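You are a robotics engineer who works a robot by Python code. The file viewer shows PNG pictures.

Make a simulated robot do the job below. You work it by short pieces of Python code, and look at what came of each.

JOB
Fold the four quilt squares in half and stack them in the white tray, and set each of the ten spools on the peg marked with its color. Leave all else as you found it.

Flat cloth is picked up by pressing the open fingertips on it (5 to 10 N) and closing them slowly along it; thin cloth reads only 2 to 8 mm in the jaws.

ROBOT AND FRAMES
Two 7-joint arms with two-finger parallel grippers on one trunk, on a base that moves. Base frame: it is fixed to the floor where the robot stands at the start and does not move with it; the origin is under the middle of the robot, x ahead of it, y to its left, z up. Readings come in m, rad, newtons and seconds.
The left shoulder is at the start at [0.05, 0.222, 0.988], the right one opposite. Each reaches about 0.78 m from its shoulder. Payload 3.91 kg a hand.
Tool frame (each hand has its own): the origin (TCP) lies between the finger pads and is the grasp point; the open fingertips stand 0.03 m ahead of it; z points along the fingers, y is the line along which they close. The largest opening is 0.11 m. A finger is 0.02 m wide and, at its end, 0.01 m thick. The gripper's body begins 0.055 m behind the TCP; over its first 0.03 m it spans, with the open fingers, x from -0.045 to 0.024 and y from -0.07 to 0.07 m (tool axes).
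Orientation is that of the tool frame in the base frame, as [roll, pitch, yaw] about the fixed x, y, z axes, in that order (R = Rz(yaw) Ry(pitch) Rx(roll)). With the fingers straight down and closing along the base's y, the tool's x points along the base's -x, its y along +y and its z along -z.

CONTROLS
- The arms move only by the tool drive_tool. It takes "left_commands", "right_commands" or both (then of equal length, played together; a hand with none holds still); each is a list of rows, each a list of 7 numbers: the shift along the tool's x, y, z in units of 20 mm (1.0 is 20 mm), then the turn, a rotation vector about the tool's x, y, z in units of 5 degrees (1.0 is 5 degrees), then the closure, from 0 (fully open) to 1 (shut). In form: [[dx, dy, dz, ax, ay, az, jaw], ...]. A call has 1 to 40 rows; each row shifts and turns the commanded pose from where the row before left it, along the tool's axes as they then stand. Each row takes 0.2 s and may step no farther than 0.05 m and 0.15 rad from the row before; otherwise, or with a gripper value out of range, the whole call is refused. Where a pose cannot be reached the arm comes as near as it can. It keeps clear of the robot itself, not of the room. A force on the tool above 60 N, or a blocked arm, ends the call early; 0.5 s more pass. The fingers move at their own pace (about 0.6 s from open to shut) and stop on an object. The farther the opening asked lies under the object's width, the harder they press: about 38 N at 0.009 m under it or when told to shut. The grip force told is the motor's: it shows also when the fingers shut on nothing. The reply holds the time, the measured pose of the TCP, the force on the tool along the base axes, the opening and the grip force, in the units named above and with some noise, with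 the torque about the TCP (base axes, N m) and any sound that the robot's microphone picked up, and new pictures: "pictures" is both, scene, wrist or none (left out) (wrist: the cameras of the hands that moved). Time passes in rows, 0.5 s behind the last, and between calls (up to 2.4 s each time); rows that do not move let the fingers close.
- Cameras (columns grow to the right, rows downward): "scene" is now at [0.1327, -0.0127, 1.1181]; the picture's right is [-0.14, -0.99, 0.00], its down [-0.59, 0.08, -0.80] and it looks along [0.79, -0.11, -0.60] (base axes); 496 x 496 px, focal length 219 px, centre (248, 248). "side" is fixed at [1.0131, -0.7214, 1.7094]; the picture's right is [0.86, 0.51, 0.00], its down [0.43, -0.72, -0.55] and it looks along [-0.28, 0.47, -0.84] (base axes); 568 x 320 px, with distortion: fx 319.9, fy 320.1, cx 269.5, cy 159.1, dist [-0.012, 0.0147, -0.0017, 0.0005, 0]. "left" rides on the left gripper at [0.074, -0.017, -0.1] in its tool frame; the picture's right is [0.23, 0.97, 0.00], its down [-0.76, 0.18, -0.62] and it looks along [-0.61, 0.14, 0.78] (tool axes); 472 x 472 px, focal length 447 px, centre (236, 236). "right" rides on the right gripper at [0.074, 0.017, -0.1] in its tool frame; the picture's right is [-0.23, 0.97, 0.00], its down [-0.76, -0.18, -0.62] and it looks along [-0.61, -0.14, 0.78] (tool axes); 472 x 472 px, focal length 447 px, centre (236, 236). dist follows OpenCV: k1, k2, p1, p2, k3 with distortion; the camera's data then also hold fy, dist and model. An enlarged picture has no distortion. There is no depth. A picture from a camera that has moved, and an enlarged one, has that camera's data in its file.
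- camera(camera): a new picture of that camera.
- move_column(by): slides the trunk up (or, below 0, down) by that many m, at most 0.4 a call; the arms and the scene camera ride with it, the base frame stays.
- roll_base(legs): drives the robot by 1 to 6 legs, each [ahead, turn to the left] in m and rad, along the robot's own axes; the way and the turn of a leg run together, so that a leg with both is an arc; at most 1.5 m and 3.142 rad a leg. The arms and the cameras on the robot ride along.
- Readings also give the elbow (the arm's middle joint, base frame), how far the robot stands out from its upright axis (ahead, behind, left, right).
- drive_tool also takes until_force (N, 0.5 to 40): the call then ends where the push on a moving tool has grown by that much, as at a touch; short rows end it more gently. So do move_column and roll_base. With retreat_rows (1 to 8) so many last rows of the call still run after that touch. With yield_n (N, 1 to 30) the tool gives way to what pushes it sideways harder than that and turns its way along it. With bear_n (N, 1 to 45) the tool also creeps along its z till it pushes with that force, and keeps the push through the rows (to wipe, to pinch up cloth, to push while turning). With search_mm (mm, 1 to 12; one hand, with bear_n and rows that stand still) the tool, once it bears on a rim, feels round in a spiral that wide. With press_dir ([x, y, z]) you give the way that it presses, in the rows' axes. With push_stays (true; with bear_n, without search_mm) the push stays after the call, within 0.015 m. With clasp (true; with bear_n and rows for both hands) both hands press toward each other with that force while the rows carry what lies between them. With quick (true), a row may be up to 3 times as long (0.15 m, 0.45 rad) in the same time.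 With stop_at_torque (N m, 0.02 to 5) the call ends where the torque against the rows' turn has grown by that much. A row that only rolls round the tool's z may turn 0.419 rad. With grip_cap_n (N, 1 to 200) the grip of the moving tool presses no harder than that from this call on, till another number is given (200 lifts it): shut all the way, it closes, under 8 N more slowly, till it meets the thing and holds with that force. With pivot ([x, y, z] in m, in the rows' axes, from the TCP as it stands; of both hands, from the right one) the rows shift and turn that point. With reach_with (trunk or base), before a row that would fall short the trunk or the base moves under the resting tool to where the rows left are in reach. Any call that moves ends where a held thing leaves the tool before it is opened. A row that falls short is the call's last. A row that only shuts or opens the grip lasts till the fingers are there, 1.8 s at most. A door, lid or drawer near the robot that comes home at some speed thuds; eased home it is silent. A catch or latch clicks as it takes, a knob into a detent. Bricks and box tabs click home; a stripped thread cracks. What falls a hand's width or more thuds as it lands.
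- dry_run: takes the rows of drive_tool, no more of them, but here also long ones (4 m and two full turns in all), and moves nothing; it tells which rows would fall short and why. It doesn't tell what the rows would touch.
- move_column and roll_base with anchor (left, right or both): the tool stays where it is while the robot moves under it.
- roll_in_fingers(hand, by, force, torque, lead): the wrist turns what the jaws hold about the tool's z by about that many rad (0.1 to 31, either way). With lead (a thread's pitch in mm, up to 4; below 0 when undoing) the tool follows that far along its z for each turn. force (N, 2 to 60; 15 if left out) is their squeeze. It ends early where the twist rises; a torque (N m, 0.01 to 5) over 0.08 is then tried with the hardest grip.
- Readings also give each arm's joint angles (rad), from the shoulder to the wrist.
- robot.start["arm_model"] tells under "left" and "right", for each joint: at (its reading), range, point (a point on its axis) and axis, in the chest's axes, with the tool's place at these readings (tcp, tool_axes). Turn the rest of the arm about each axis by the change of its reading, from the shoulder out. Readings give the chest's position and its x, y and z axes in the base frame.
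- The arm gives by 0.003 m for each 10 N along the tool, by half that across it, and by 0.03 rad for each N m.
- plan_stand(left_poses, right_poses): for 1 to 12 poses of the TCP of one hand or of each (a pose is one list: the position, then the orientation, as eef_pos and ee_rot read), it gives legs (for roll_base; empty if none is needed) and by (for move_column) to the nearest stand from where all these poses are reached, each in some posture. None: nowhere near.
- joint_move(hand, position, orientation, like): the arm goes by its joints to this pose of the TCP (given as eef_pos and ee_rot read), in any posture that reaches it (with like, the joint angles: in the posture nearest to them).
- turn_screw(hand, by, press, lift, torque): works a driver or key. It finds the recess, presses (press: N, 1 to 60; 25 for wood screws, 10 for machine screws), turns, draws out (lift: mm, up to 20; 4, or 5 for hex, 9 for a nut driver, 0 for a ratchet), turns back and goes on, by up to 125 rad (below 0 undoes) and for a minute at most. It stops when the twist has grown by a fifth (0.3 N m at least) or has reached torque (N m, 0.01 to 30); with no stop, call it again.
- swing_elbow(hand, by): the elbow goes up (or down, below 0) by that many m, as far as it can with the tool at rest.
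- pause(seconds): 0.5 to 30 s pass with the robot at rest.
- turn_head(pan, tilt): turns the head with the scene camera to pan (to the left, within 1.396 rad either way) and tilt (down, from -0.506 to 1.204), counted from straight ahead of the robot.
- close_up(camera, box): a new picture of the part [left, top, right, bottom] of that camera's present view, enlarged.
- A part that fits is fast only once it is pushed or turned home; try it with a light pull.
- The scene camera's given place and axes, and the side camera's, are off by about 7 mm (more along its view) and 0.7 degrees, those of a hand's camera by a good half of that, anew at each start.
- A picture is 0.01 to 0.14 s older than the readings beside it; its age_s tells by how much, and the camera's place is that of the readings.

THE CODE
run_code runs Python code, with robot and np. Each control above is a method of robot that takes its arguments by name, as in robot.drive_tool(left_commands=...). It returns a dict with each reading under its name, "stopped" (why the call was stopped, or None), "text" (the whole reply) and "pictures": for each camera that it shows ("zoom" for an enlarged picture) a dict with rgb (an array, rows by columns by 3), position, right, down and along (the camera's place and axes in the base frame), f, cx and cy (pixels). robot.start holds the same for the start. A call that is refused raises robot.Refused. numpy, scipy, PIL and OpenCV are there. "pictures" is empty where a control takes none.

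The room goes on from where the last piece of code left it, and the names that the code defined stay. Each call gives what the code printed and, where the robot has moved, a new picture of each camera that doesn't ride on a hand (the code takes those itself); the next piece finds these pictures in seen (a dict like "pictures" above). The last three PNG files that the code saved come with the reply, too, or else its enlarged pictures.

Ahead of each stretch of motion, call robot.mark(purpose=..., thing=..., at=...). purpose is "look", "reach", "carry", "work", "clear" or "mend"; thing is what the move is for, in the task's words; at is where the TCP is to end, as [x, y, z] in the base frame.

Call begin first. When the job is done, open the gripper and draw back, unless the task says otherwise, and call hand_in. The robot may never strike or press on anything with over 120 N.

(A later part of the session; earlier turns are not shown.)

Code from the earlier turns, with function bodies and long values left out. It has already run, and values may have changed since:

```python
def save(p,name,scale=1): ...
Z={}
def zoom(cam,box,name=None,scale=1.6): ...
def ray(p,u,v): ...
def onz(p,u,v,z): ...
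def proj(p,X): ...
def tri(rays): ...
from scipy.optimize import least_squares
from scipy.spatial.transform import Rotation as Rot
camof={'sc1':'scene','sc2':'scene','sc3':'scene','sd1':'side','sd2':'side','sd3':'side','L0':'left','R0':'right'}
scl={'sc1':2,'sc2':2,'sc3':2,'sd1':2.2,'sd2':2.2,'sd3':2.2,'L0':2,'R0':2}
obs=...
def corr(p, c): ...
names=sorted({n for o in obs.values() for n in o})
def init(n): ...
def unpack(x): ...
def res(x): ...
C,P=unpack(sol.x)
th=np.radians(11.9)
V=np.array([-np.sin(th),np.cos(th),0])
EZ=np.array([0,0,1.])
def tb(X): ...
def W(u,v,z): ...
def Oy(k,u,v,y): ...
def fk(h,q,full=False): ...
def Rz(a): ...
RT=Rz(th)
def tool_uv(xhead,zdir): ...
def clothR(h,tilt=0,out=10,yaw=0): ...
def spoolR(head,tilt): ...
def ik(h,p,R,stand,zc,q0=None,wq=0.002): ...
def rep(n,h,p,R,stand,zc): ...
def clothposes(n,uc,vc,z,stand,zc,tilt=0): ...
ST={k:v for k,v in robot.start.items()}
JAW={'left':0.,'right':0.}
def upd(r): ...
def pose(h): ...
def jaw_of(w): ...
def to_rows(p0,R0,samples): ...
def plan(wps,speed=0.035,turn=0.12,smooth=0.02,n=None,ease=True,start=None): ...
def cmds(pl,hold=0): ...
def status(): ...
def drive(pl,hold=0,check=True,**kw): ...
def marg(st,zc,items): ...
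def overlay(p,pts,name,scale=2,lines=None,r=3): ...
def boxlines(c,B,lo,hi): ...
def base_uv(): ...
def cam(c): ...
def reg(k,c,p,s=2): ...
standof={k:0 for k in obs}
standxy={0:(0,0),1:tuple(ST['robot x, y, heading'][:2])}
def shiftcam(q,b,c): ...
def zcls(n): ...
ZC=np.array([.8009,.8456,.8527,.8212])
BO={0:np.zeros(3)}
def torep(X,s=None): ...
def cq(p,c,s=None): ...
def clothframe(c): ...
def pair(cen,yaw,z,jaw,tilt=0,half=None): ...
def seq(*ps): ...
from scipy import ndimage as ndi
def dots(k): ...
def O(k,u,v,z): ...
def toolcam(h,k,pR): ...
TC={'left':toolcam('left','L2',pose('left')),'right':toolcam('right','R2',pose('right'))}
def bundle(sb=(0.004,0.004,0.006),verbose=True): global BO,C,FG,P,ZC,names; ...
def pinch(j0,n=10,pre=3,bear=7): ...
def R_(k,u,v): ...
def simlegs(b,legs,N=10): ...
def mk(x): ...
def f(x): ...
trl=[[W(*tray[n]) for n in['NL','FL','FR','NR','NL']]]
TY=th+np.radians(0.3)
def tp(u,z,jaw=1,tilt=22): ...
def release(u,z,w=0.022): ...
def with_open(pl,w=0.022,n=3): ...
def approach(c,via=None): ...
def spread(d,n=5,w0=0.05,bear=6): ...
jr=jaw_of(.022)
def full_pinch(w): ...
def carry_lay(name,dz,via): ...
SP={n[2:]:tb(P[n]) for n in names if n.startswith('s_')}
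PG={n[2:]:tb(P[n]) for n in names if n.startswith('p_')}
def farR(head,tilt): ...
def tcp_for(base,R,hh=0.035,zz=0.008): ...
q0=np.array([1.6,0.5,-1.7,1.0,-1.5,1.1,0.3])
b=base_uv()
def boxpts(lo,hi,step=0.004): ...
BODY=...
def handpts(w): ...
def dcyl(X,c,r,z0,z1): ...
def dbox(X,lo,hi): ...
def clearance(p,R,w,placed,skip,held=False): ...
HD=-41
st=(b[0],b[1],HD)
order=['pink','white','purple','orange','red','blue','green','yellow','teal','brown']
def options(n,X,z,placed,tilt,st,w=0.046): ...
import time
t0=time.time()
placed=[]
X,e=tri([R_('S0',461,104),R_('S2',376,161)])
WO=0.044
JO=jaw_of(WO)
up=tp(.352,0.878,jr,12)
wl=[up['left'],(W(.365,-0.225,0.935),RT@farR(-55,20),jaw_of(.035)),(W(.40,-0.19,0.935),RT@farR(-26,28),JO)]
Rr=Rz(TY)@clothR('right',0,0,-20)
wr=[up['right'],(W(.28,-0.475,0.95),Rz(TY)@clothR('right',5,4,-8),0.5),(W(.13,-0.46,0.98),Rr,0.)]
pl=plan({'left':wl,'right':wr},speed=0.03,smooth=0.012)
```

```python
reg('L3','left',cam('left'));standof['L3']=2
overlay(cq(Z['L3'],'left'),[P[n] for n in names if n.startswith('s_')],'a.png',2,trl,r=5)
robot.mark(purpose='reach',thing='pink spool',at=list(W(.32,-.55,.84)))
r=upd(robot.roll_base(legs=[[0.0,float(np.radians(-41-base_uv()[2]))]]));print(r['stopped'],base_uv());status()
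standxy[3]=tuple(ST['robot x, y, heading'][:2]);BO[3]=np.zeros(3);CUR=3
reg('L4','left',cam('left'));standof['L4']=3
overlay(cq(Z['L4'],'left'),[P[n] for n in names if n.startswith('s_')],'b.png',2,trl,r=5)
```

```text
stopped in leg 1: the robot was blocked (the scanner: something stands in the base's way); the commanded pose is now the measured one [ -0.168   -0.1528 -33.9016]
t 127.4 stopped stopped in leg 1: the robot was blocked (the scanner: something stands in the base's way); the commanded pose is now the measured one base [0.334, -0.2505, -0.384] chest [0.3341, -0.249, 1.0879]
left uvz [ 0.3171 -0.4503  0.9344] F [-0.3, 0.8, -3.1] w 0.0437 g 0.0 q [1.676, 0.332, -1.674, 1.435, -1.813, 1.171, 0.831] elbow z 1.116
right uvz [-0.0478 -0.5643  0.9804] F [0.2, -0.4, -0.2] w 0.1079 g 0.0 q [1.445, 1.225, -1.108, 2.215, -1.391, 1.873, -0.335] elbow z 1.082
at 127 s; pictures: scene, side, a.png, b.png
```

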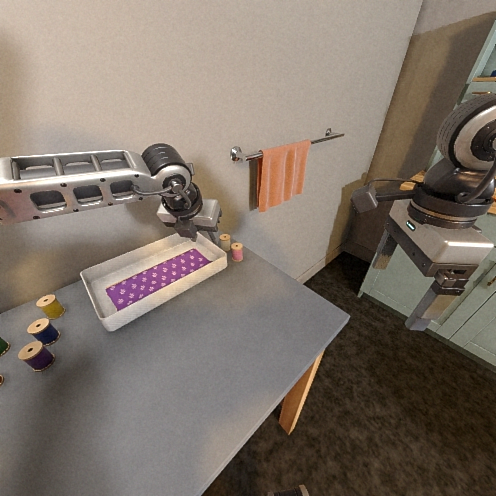

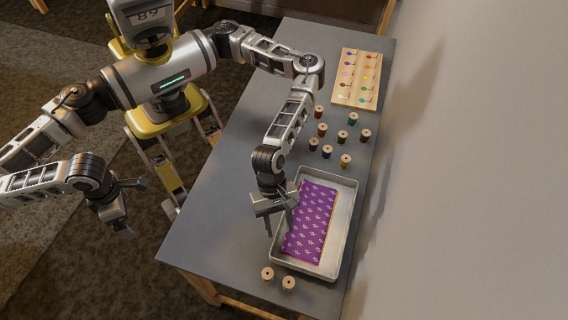

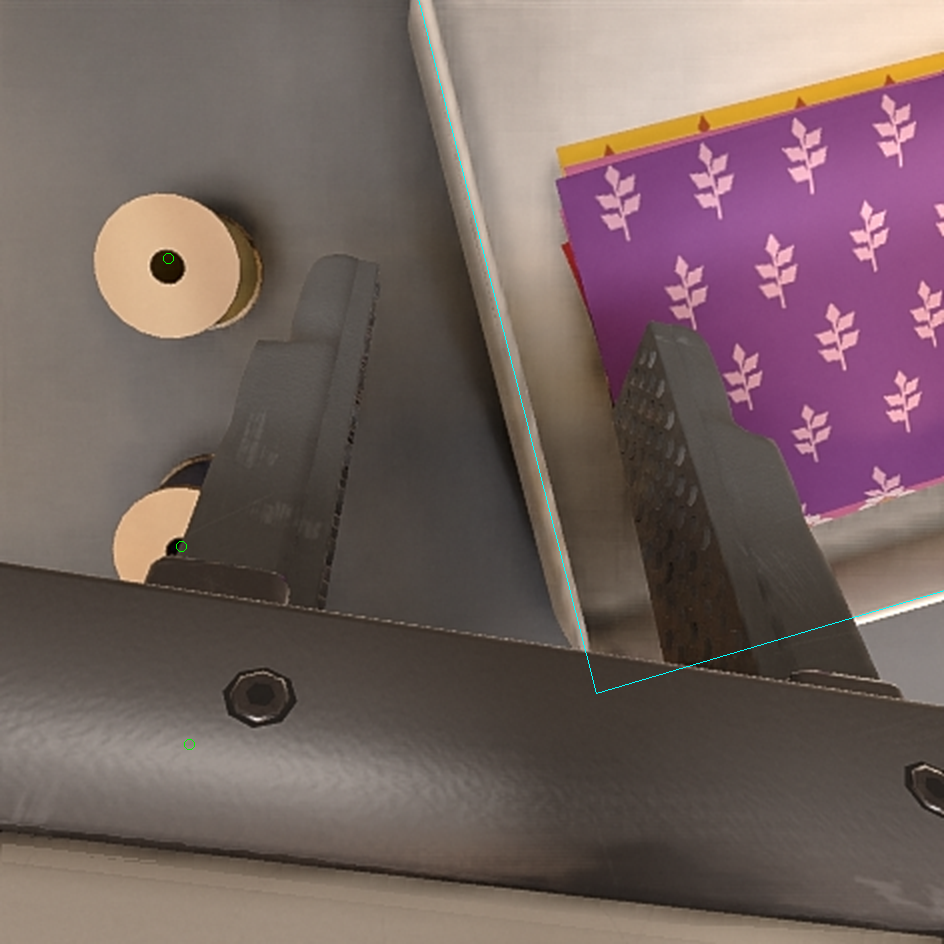

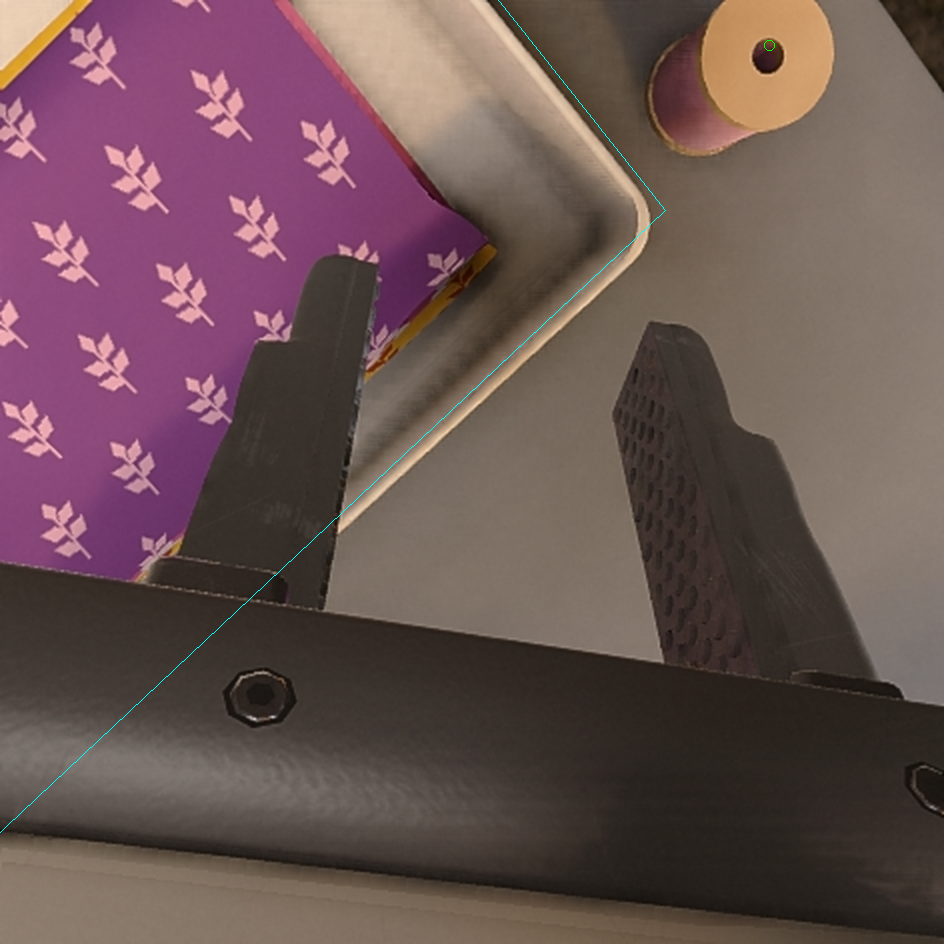

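```python
def hole(p,uv,rad):
    """centroid of the dark hole near pixel uv (hole radius rad px)"""
    im=p['rgb'].astype(float)[...,0];H,Wd=im.shape;yy,xx=np.mgrid[:H,:Wd]+0.5
    uv=np.array(uv,float)
    for it in range(3):
        m=(xx-uv[0])**2+(yy-uv[1])**2<((2.6,2.0,1.7)[it]*rad)**2
        if m.sum()<8: return None
        hi=np.percentile(im[m],75);lo=np.percentile(im[m],6)
        w=np.clip((hi*0.8+lo*0.2-im)/(0.35*(hi-lo)+1e-6),0,1)*m
        if hi-lo<35: return None
        uv=np.array([(w*xx).sum(),(w*yy).sum()])/w.sum()
    return uv
def holeobs(k,n):
    q=cq(Z[k],camof[k],standof.get(k,0));X=P['s_'+n];uv=proj(q,X);rad=0.004*q['f']/((X-q['position'])@q['along'])
    h=hole(Z[k],uv,rad);return None if h is None else tuple(h*scl[k])
obs['L3']={'s_yellow':holeobs('L3','yellow')};obs['L4']={'s_pink':holeobs('L4','pink')};print(obs['L3'],obs['L4'])
reg('sc9','scene',zoom('scene',[200,205,285,290]));standof['sc9']=3;obs['sc9']={'s_'+n:holeobs('sc9',n) for n in('pink','white')}
reg('sc10','scene',zoom('scene',[0,280,100,380]));standof['sc10']=3;obs['sc10']={'s_'+n:holeobs('sc10',n) for n in('yellow','blue','purple')}
reg('sd8','side',zoom('side',[250,255,310,300]));standof['sd8']=0;obs['sd8']={'s_'+n:holeobs('sd8',n) for n in('pink','white')}
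print(obs['sc9'],obs['sc10'],obs['sd8'])
bundle(sb=(0.0007,0.0007,0.001))
SP={n[2:]:tb(P[n]) for n in names if n.startswith('s_')};PG={n[2:]:tb(P[n]) for n in names if n.startswith('p_')}
cp=tb(ST['chest position']);st=(cp[0],cp[1],np.degrees(np.arctan2(ST['chest axes'][0][1],ST['chest axes'][0][0])-th));print(st,ST['chest axes'])
for n,placed in(('pink',[]),('white',['pink']),('white',[]),('pink',['white'])):
    for tilt in(30,36,40):
        for hd in(-45,-52,-58,-64,-70):
            R=farR(hd,tilt);p=tcp_for([*SP[n][:2],.8],R);c,k=clearance(p,R,0.043,placed,n)
            shp=np.array([st[0],st[1],1.088])+Rz(np.radians(st[2]))@[.05,.222,0]
            print(n,placed,tilt,hd,round(c*1000),k,round(np.linalg.norm(p-0.19*R[:,2]-shp),3),end=' | ')
        print()
```

```text
{'s_yellow': (np.float64(167.61027939602837), np.float64(266.9366314728802))} {'s_pink': (np.float64(768.0517086792141), np.float64(56.46375718899794))}
{'s_pink': (np.float64(430.0844397319504), np.float64(456.43352806315505)), 's_white': (np.float64(290.4056669999353), np.float64(353.10301340770644))} {'s_yellow': (np.float64(455.603799394647), np.float64(202.17853708295246)), 's_blue': (np.float64(379.2467760911659), np.float64(452.2787811310277)), 's_purple': (np.float64(300.518943111952), np.float64(694.1653700420308))} {'s_pink': (np.float64(391.38667617015705), np.float64(257.72800696409286)), 's_white': (np.float64(690.7279763764789), np.float64(381.97008249688037))}
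cost 92.20054039829171 n 492 
C {'scene': array([0.0086, 0.0089, 0.0098, 0.005 , 0.0021, 0.0044]), 'side': array([ 0.0027,  0.0005,  0.0046,  0.0019, -0.0059, -0.001 ]), 'left': array([-0.0064, -0.0021, -0.0012, -0.0068, -0.0003,  0.001 ]), 'right': array([ 0.0001,  0.0021,  0.0062,  0.0039,  0.0002, -0.002 ])} 
ZC [0.7979 0.8428 0.8495 0.8181] [0.0011 0.0011 0.0011 0.0011] FG [0.0095 0.0009 0.0309] 
BO {0: array([0., 0., 0.]), 1: array([-0.0002,  0.0004,  0.0009]), 2: array([ 0.0004, -0.0003,  0.0006]), 3: array([-0.0002,  0.0001, -0.0015])} [0.0004 0.0005 0.0007 0.0004 0.0005 0.0006 0.0005 0.0006 0.0009] 
bad [('sd2', 'pnk_nl', array([ 1.8, -0.4])), ('L4', 's_pink', array([-0.9, -2.7])), ('sc9', 's_pink', array([0.1, 8.1])), ('sc9', 's_white', array([0. , 7.7])), ('left', np.float64(1.1)), ('right', np.float64(1.0))]
(np.float64(-0.16761949789348038), np.float64(-0.15138967575742251), np.float64(-34.03018442277735)) [[0.9263, -0.3767, 0.0], [0.3767, 0.9263, 0.0], [0.0, 0.0, 1.0]]
pink [] 30 -45 1 tray 0.56 | pink [] 30 -52 3 tray 0.557 | pink [] 30 -58 5 tray 0.556 | pink [] 30 -64 5 swhite 0.556 | pink [] 30 -70 5 swhite 0.558 | 
pink [] 36 -45 0 tray 0.545 | pink [] 36 -52 1 tray 0.542 | pink [] 36 -58 3 tray 0.541 | pink [] 36 -64 5 tray 0.541 | pink [] 36 -70 5 swhite 0.543 | 
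pink [] 40 -45 -1 tray 0.537 | pink [] 40 -52 0 tray 0.533 | pink [] 40 -58 2 tray 0.531 | pink [] 40 -64 3 tray 0.532 | pink [] 40 -70 5 tray 0.534 | 
white ['pink'] 30 -45 4 tray 0.591 | white ['pink'] 30 -52 5 tray 0.59 | white ['pink'] 30 -58 7 tray 0.59 | white ['pink'] 30 -64 9 tray 0.591 | white ['pink'] 30 -70 12 tray 0.593 | 
white ['pink'] 36 -45 2 tray 0.576 | white ['pink'] 36 -52 4 tray 0.574 | white ['pink'] 36 -58 5 tray 0.574 | white ['pink'] 36 -64 7 tray 0.575 | white ['pink'] 36 -70 9 tray 0.578 | 
white ['pink'] 40 -45 1 tray 0.567 | white ['pink'] 40 -52 2 tray 0.565 | white ['pink'] 40 -58 3 tray 0.565 | white ['pink'] 40 -64 5 tray 0.566 | white ['pink'] 40 -70 7 tray 0.569 | 
white [] 30 -45 4 tray 0.591 | white [] 30 -52 5 spink 0.59 | white [] 30 -58 3 spink 0.59 | white [] 30 -64 2 spink 0.591 | white [] 30 -70 2 spink 0.593 | 
white [] 36 -45 2 tray 0.576 | white [] 36 -52 3 spink 0.574 | white [] 36 -58 1 spink 0.574 | white [] 36 -64 0 spink 0.575 | white [] 36 -70 1 spink 0.578 | 
white [] 40 -45 1 tray 0.567 | white [] 40 -52 2 spink 0.565 | white [] 40 -58 0 spink 0.565 | white [] 40 -64 0 spink 0.566 | white [] 40 -70 1 spink 0.569 | 
pink ['white'] 30 -45 1 tray 0.56 | pink ['white'] 30 -52 3 tray 0.557 | pink ['white'] 30 -58 5 tray 0.556 | pink ['white'] 30 -64 7 tray 0.556 | pink ['white'] 30 -70 9 tray 0.558 | 
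pink ['white'] 36 -45 0 tray 0.545 | pink ['white'] 36 -52 1 tray 0.542 | pink ['white'] 36 -58 3 tray 0.541 | pink ['white'] 36 -64 5 tray 0.541 | pink ['white'] 36 -70 7 tray 0.543 | 
pink ['white'] 40 -45 -1 tray 0.537 | pink ['white'] 40 -52 0 tray 0.533 | pink ['white'] 40 -58 2 tray 0.531 | pink ['white'] 40 -64 3 tray 0.532 | pink ['white'] 40 -70 5 tray 0.534 |
at 127 s; pictures: 184_zoom.png, 185_zoom.png, 186_zoom.png
```

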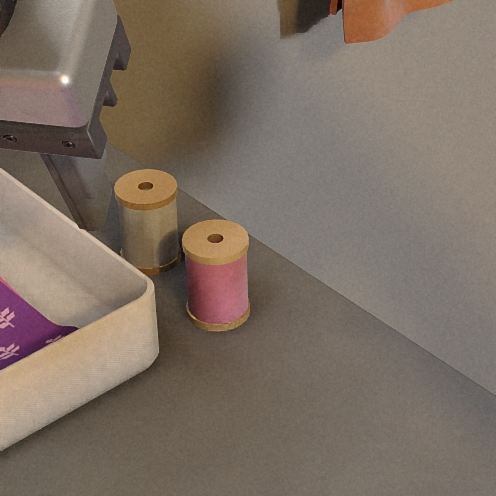

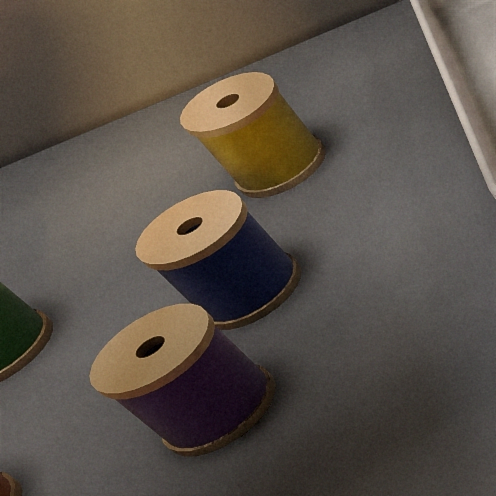

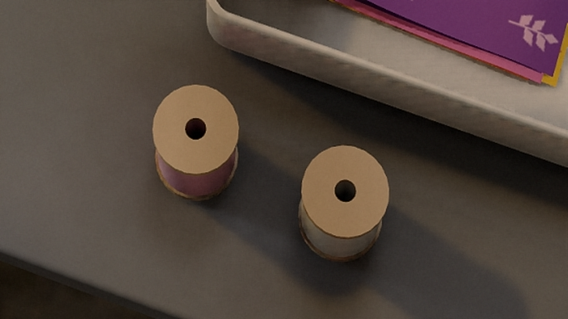

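```python
obs['sc9']={'s_pink':(430,477),'s_white':(291,372)}
ZPRI=[(0,0.7998,0.0005)]
bundle(sb=(0.0007,0.0007,0.001))
def refresh():
    global SP,PG
    SP={n[2:]:tb(P[n]) for n in names if n.startswith('s_')};PG={n[2:]:tb(P[n]) for n in names if n.startswith('p_')}
refresh()
WO=0.043;JO=jaw_of(WO)
def gpose(X,zbase,head,tilt,dz=0):
    R=RT@farR(head,tilt);return torep(tcp_for(np.r_[X[:2],zbase+dz],R)),R
def L(wps,**kw): return plan({'left':wps},**kw)
p,R=gpose(P['s_pink'],0.8,-63,30,0.042)
pl=L([(p+[0,0,0.02],R,JO),(p,R,JO)],speed=0.028,smooth=0.01)
robot.mark(purpose='reach',thing='pink spool',at=list(p-[0,0,.042]))
r=drive(pl);status();print('res',tb(p)-tb(pose('left')[0]))
reg('L5','left',cam('left'));standof['L5']=3
def circ(c,r,n=36): return [np.array(c)+[r*np.cos(a),r*np.sin(a),0] for a in np.linspace(0,2*np.pi,n+1)]
def showsp(k,name,scale=2): overlay(cq(Z[k],camof[k],standof.get(k)),[],name,scale,trl+[circ(P['s_'+n],r_) for n in SP for r_ in(.004,.016) if (P['s_'+n]-Z[k]['position'])@Z[k]['along']>0.05])
showsp('L5','a.png')
```

```text
cost 41.75377916628918 n 493 
C {'scene': array([0.0087, 0.0077, 0.0093, 0.0052, 0.0013, 0.0042]), 'side': array([ 0.0022, -0.0003,  0.0058,  0.0024, -0.0052, -0.0013]), 'left': array([-0.0064, -0.0018, -0.0022, -0.0088, -0.0005,  0.0013]), 'right': array([-0.0001,  0.0026,  0.0051,  0.0025,  0.0015, -0.0019])} 
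ZC [0.7996 0.8443 0.8512 0.8199] [0.0005 0.0005 0.0005 0.0005] FG [0.0096 0.0009 0.03  ] 
BO {0: array([0., 0., 0.]), 1: array([-0.0004,  0.0004,  0.0007]), 2: array([0.0002, 0.0002, 0.0004]), 3: array([-0.    , -0.0003,  0.    ])} [0.0004 0.0005 0.0007 0.0004 0.0004 0.0006 0.0005 0.0005 0.0007] 
bad [('sd2', 'pnk_nl', array([ 1.6, -0.4])), ('left', np.float64(0.9)), ('right', np.float64(1.0))]
t 129.2 stopped None base [0.334, -0.2505, -0.384] chest [0.3341, -0.2489, 1.0879]
left uvz [ 0.3217 -0.5512  0.8835] F [2.2, 1.4, -0.4] w 0.0437 g 0.0 q [1.525, -0.023, -1.649, 0.852, -1.77, 1.0, 0.445] elbow z 1.073
right uvz [-0.0477 -0.5642  0.9805] F [-0.2, -0.8, 0.0] w 0.1079 g 0.0 q [1.447, 1.225, -1.108, 2.215, -1.391, 1.873, -0.335] elbow z 1.082
res [ 0.     -0.0001  0.0004]
at 129 s; pictures: scene, side, a.png
```

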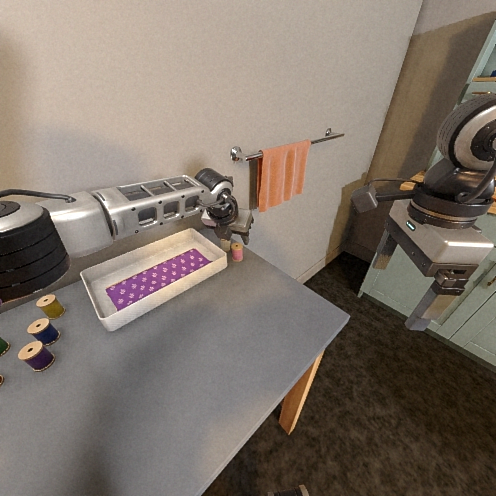

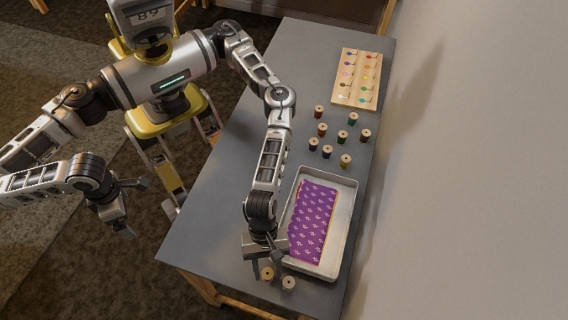

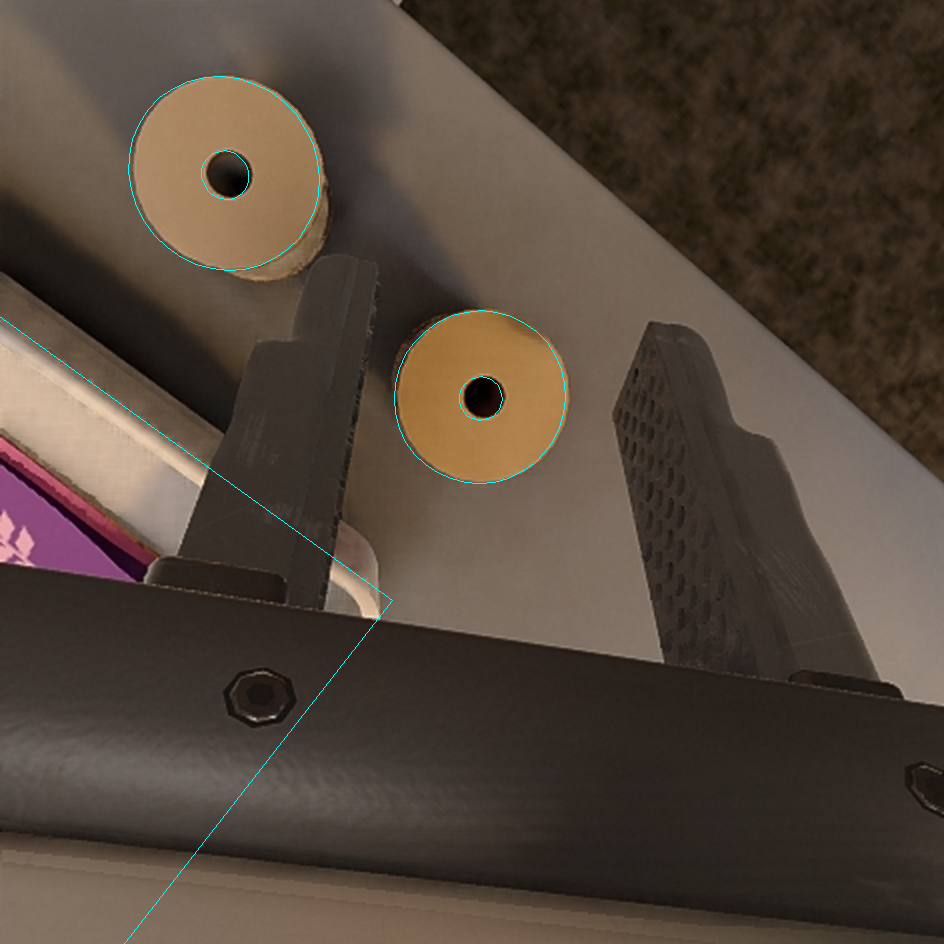

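```python
obs['L5']={'s_'+n:holeobs('L5',n) for n in('pink','white')}
def close_on(cap=15):
    r=upd(robot.drive_tool(left_commands=[[0,0,0,0,0,0,1.]],grip_cap_n=cap,pictures='none'));JAW['left']=1.;return r
def inhand(n):
    """hole centre of the held spool's top, in the tool frame, assuming it still stands on the table"""
    reg('tmp','left',cam('left'));standof['tmp']=CUR
    uv=holeobs('tmp',n);X=O('tmp',*uv,ZC[1]);p,R=pose('left')
    return R.T@(torep(X)-p),R.T@EZ,uv,X
p,R=gpose(P['s_pink'],0.8,-63,30)
r=drive(L([(p,R,JO)],speed=0.016),until_force=8);print(r['stopped'])
if not r['stopped']:
    r=close_on();status()
    IH=inhand('pink');print(IH,tb(IH[3])-SP['pink']);showsp('tmp','a.png')
```

```text
None
t 132.3 stopped None base [0.334, -0.2505, -0.384] chest [0.3341, -0.249, 1.0879]
left uvz [ 0.3216 -0.5514  0.8428] F [1.1, 1.2, -2.0] w 0.0322 g 14.9 q [1.456, -0.045, -1.676, 0.801, -1.798, 0.935, 0.424] elbow z 1.052
right uvz [-0.0478 -0.5643  0.9804] F [-0.1, -0.8, -0.2] w 0.1079 g 0.1 q [1.445, 1.225, -1.108, 2.215, -1.391, 1.873, -0.335] elbow z 1.082
(array([ 0.0044, -0.0003,  0.0008]), array([ 0.4969, -0.0049, -0.8678]), (np.float64(516.2772882516182), np.float64(421.62123693448683)), array([ 0.8982, -0.5429,  0.8443])) [ 0.0003 -0.0002  0.    ]
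at 132 s; pictures: scene, side, a.png
```

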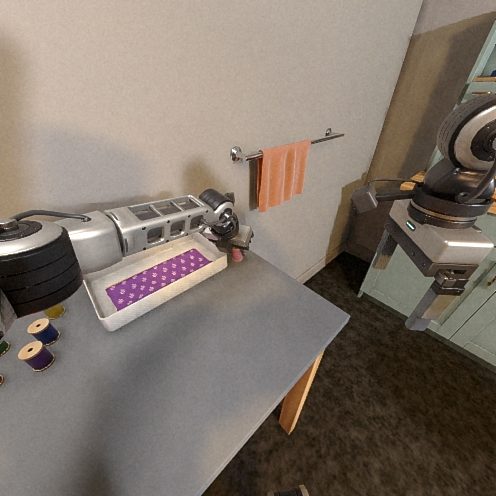

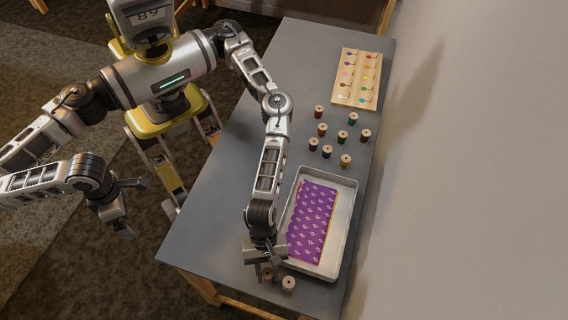

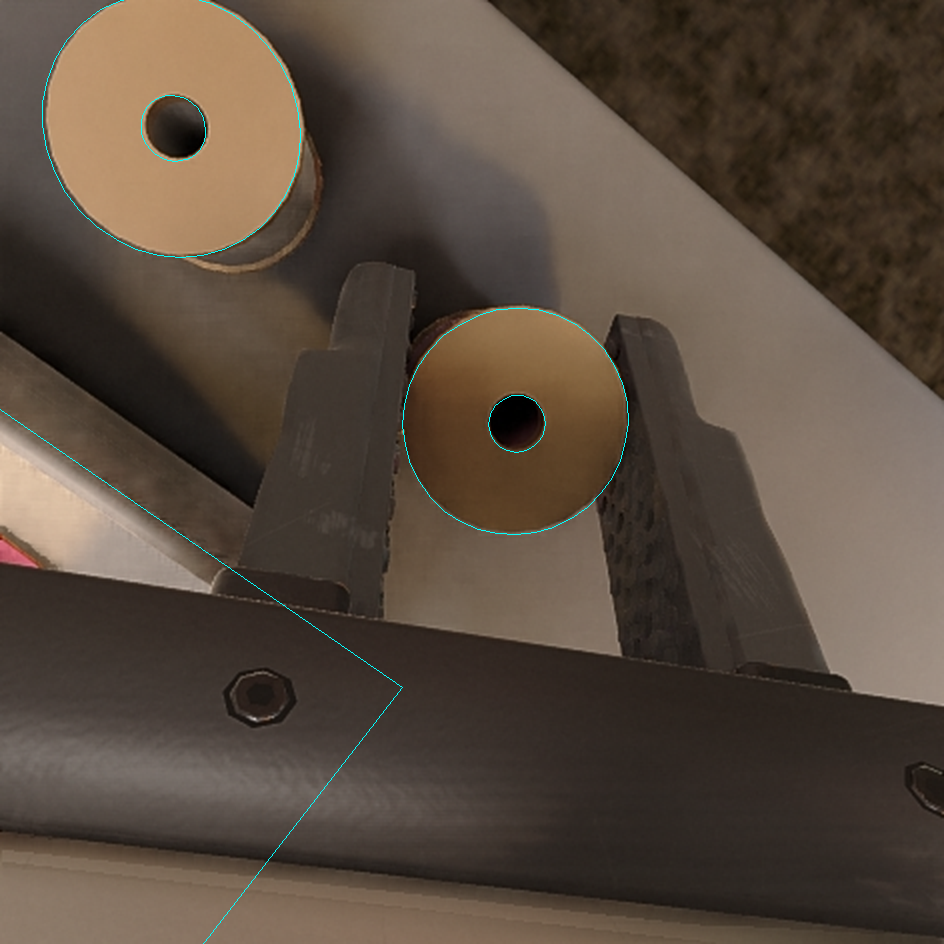

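```python
HS=ZC[1]-ZC[0]
def held_pose(X,zbot,head):
    """TCP pose that puts the held spool upright with its bottom centre at X, zbot"""
    R=Rz(np.radians(head-GH))@GR
    return torep(np.r_[X[:2],zbot+HS])-R@IH[0],R
GH=-63;GR=pose('left')[1]
print(options('pink',PG['pink'],.82,[],30,st))
hd=30
def along(hd): return RT@np.array([np.cos(np.radians(hd)),np.sin(np.radians(hd)),0])
wps=[(*held_pose(P['s_pink'],0.86,-63),1),(*held_pose(W(.36,-.42,0),0.89,-50),1),(*held_pose(W(.39,-.08,0),0.89,-15),1),(*held_pose(P['p_pink']-0.08*along(hd)-0.05*V,0.89,hd-8),1),(*held_pose(P['p_pink']-0.03*along(hd),0.868,hd),1)]
pl=L(wps,speed=0.042,turn=0.13,smooth=0.015);print(len(pl['left']))
robot.mark(purpose='carry',thing='pink spool',at=list(held_pose(P['p_pink'],0.821,hd)[0]))
r=drive(pl);status()
reg('L6','left',cam('left'));standof['L6']=3
def showpg(k,name,scale=2,extra=[]):
    overlay(cq(Z[k],camof[k],standof.get(k)),[],name,scale,extra+[c for n in PG for c in(circ(P['p_'+n],.0015),circ(np.r_[P['p_'+n][:2],ZC[3]],.003),circ(P['d_'+n],.001))])
def heldlines():
    p,R=pose('left');top=p+R@IH[0];a=R@IH[1]
    return [circ(top,.016),circ(top,.004),circ(top-HS*a,.016),circ(top-HS*a,.004)]
showpg('L6','a.png',2,heldlines())
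reg('b','side',zoom('side',[320,40,390,115]));showpg('b','b.png',2,heldlines())
```

```text
(np.float64(2.080835906611075), 21, 20, 'pbrown', np.float64(0.4), np.int64(2), np.float64(0.389))
24
t 137.5 stopped None base [0.334, -0.2505, -0.384] chest [0.3341, -0.249, 1.0878]
left uvz [0.3548 0.2694 0.9072] F [0.3, 0.4, -2.3] w 0.0322 g 13.9 q [1.777, 2.25, -1.696, 1.995, -2.072, 1.321, 0.897] elbow z 1.05
right uvz [-0.0478 -0.5643  0.9804] F [-0.2, -1.1, 0.3] w 0.1079 g 0.0 q [1.445, 1.225, -1.108, 2.215, -1.391, 1.873, -0.335] elbow z 1.082
at 138 s; pictures: scene, side, a.png, b.png
```

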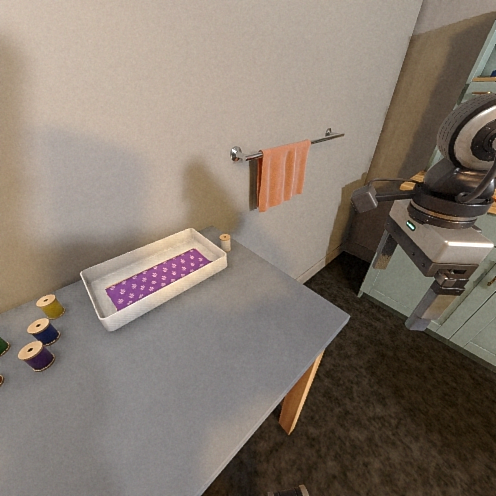

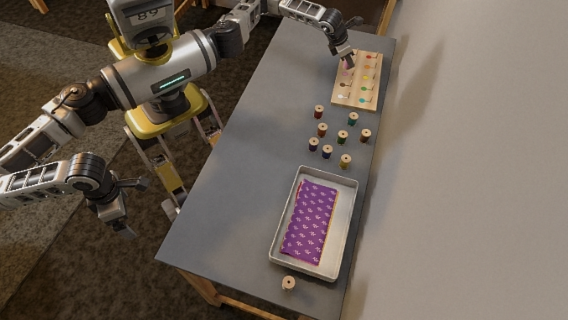

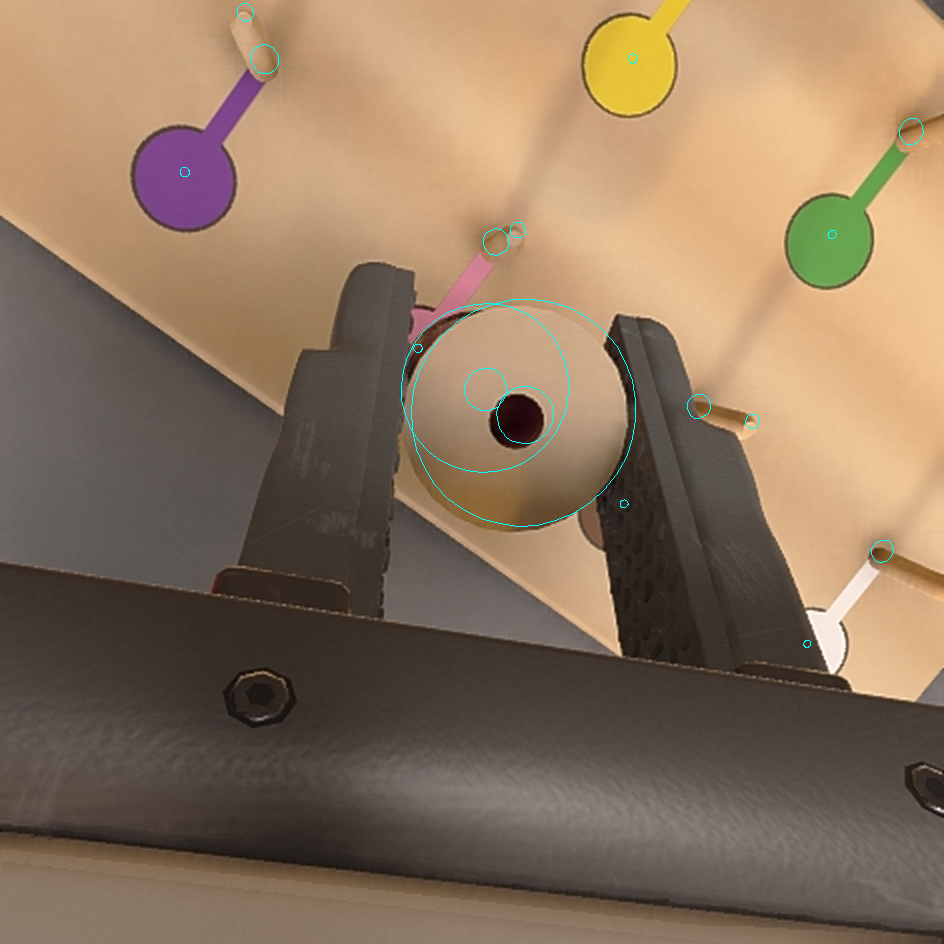

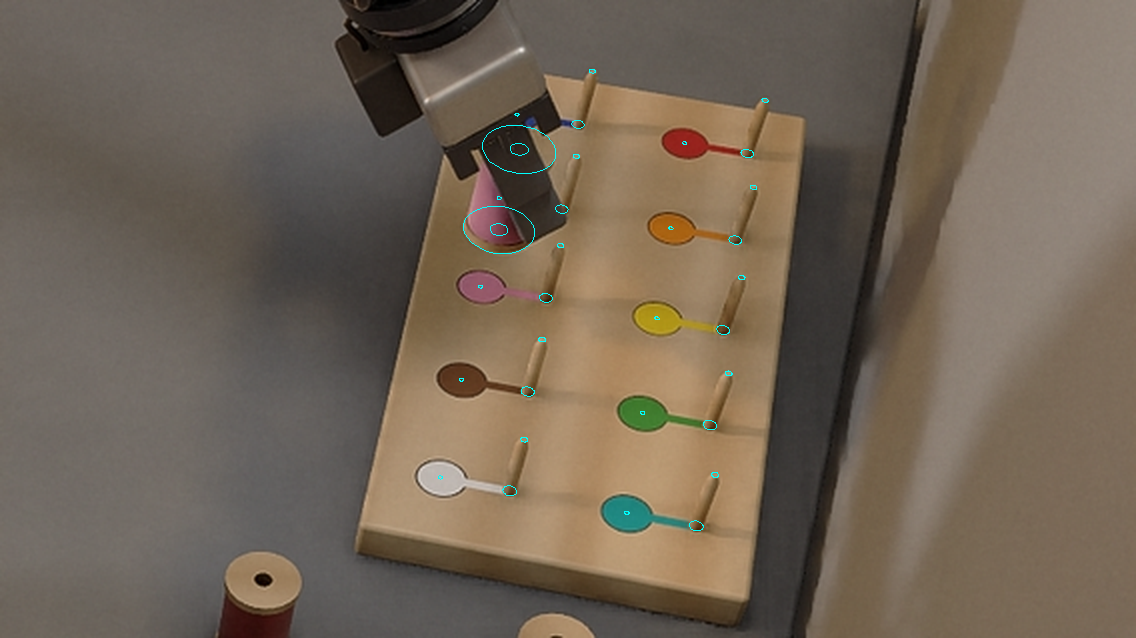

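```python
from scipy.optimize import minimize
def pose_cam(p):
    Bc=np.stack([p['right'],p['down'],p['along']],1);t=TC['left'];Bt=np.stack([t['right'],t['down'],t['along']],1)
    u_,_,v_=np.linalg.svd(Bc@Bt.T);R=u_@v_;return p['position']-R@t['position'],R
print('tcp from camera - last reading',(pose_cam(Z['L6'])[0]-pose('left')[0])*1000, robot.camera(camera='left').keys())
for k in['L5','tmp']: print(pose_cam(Z[k])[0])
# regular grid for the board
rows={'white':(0,0),'brown':(0,1),'pink':(0,2),'purple':(0,3),'blue':(0,4),'teal':(1,0),'green':(1,1),'yellow':(1,2),'orange':(1,3),'red':(1,4)}
def gridpts(x):
    a=np.array([np.cos(x[2]),np.sin(x[2])]);b_=np.array([-a[1],a[0]])
    return {n:x[:2]+a*x[3]*i+b_*x[4]*j for n,(i,j) in rows.items()},a*x[5]
def gres(x):
    g,o=gridpts(x);return np.concatenate([np.r_[(g[n]-P['p_'+n][:2])*0.5,g[n]-o-P['d_'+n][:2]] for n in rows])
s=least_squares(gres,[.82,.17,.27,.082,.064,.031]);GP,DO=gridpts(s.x);print(s.x,np.abs(s.fun).max())
def prj(q,X):
    d=X-q['position'];w=d@q['along'];return np.stack([q['cx']+q['f']*(d@q['right'])/w,q['cy']+q['f']*(d@q['down'])/w],-1)
def samp(im,uv): return ndi.map_coordinates(im,[uv[...,1]-.5,uv[...,0]-.5],order=1,mode='constant',cval=np.nan)
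ANG=np.linspace(0,2*np.pi,72,endpoint=False);CS=np.stack([np.cos(ANG),np.sin(ANG),0*ANG],1)
def ringscore(q,im,cs,r):
    cs=np.array(cs)[:,None,:]
    a,b_,c=[samp(im,prj(q,cs+CS*x)) for x in(r-.0009,r,r+.0009)]
    return np.nan_to_num(np.clip(np.minimum(a-b_+0.15,c-b_),0,0.5)*(c-b_>0))
def boardfit(p,c='left',r=0.0108,show=False):
    q=cq(p,c);im=np.log(ndi.gaussian_filter(p['rgb'].astype(float).mean(2),0.5)+5)
    D=np.array([np.r_[GP[n]-DO,ZC[3]] for n in rows])
    g=np.arange(-0.005,0.00501,0.0004);best=max((ringscore(q,im,D+[x,y,0],r).sum(),x,y) for x in g for y in g)
    s=minimize(lambda d:-ringscore(q,im,D+[d[0],d[1],0],r).sum(),best[1:],method='Nelder-Mead',options=dict(initial_simplex=np.array(best[1:])+[[0,0],[3e-4,0],[0,3e-4]],xatol=1e-5))
    d=np.r_[s.x,0];sc=ringscore(q,im,D+d,r).sum(1)
    return d,dict(zip(rows,np.round(sc,1)))
for r_ in(0.0102,0.0105,0.0108,0.0111,0.0114): d,sc=boardfit(Z['L6'],r=r_);print(r_,d*1000,sum(sc.values()))
```

```text
tcp from camera - last reading [-1.8841  0.0733  0.0015] dict_keys(['stopped', 'text', 'taken', 'pictures'])
[ 0.895  -0.5391  0.8836]
[ 0.8951 -0.5391  0.8428]
[0.821  0.1697 0.2765 0.0823 0.064  0.0304] 0.00023611858520775075
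0.0102 [-1.2637 -0.0669  0.    ] 41.5
0.0105 [-1.3327 -0.4322  0.    ] 49.2
0.0108 [-1.3222 -0.9377  0.    ] 84.4
0.0111 [-1.2753 -1.0227  0.    ] 84.3
0.0114 [-1.1626 -1.4781  0.    ] 53.4
at 138 s; pictures: none, as the robot has not moved
```

```python
RD=0.01095
def sync():
    pic=cam('left');p,R=pose_cam(pic);ST['left_eef_pos']=list(p);ST['left_ee_rot']=list(Rot.from_matrix(R).as_euler('xyz'));return pic
def aim_err(n,pic):
    d,sc=boardfit(pic,r=RD);p,R=pose('left');bot=p+R@IH[0]-HS*(R@IH[1])
    tgt=torep(np.r_[GP[n],0]+d);return (tgt-bot)*[1,1,0],d,sum(sc.values()),bot
pic=sync();e,d,sc,bot=aim_err('pink',pic);print(e,d,sc)
X=np.r_[GP['pink'],0]+d
pl=L([(*held_pose(X-0.004*along(hd),0.863,hd),1),(*held_pose(X,0.857,hd),1)],speed=0.014,smooth=0.004)
r=drive(pl,hold=1);pic=sync();e,d,sc,bot=aim_err('pink',pic);print(e*1000,d*1000,sc,bot)
reg('L7','left',pic);standof['L7']=3;showpg('L7','a.png',2,heldlines())
reg('b','side',zoom('side',[335,50,380,85]));showpg('b','b.png',2,heldlines())
```

```text
[ 0.0251  0.0188 -0.    ] [-0.0013 -0.001   0.    ] 92.2
[ 0.0304 -0.337  -0.    ] [-1.3826 -0.9874  0.    ] 117.7 [0.7846 0.2924 0.8573]
at 139 s; pictures: scene, side, a.png, b.png
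```

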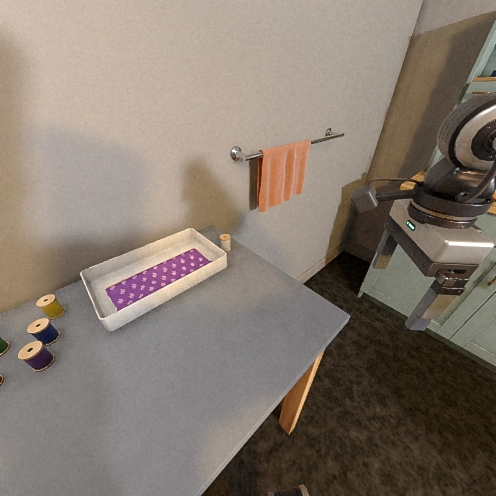

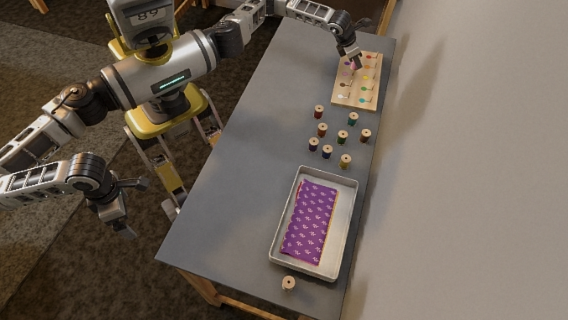

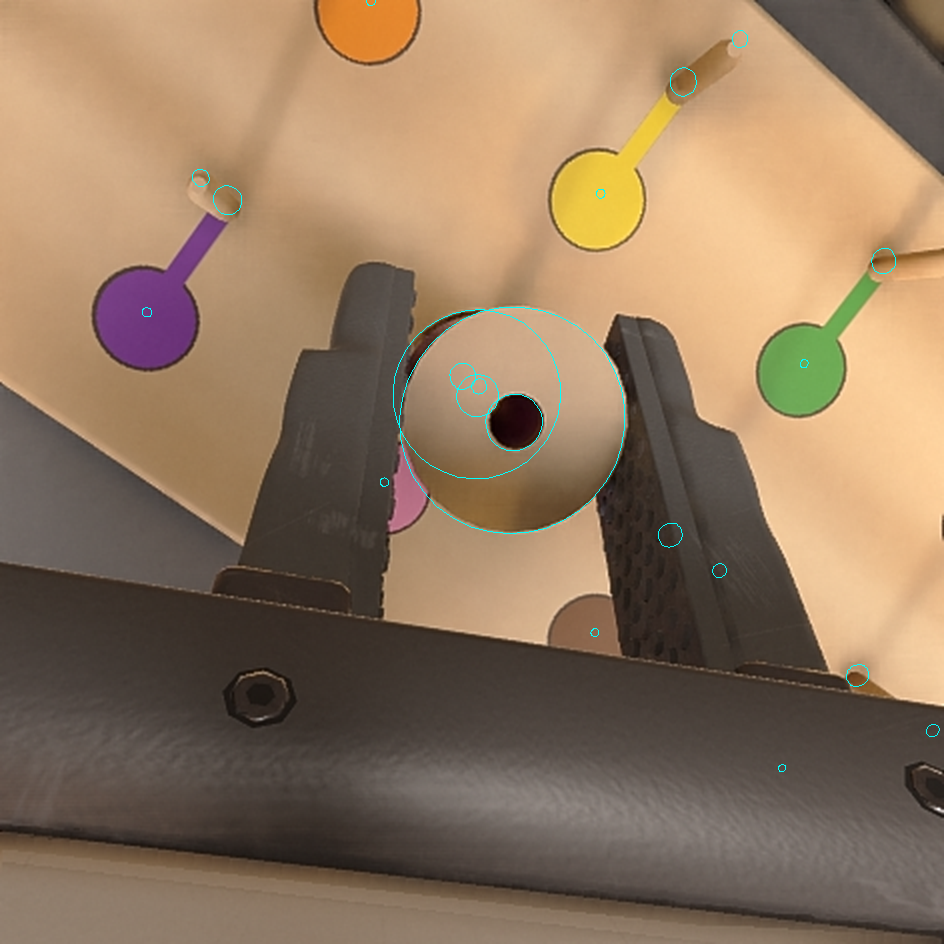

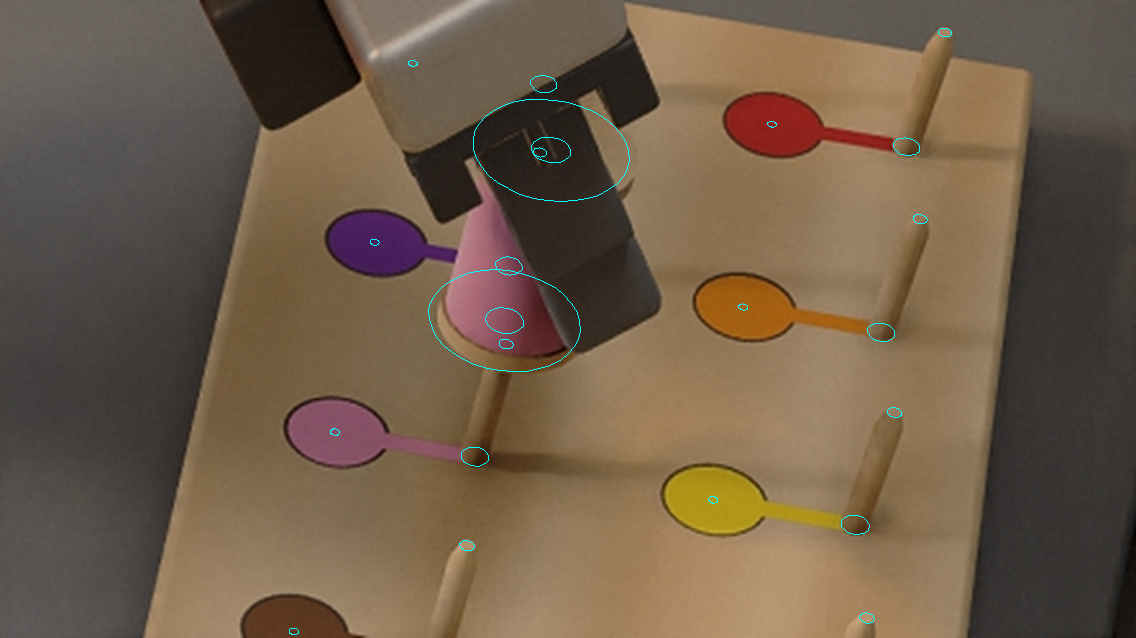

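```python
def lower(e,bot,zb=0.8207):
    p,R=pose('left');dz=zb-bot[2]
    pl=L([(p+e+[0,0,-0.004],R,1),(p+e+[0,0,dz],R,1)],n=6,smooth=0.002)
    r=drive(pl,until_force=7);pic=sync();p,R=pose('left');b_=p+R@IH[0]-HS*(R@IH[1])
    print('lowered to',round(b_[2],4),'F',ST['left_wrist_force'],r['stopped'],'w',ST['left_width']);return b_[2],pic
zb,pic=lower(e,bot)
reg('L7','left',pic);showpg('L7','a.png',2,heldlines())
reg('b','side',zoom('side',[335,50,380,85]));showpg('b','b.png',2,heldlines())
```

```text
lowered to 0.8213 F [0.8, 0.5, -1.3] None w 0.0322
at 141 s; pictures: scene, side, a.png, b.png
```

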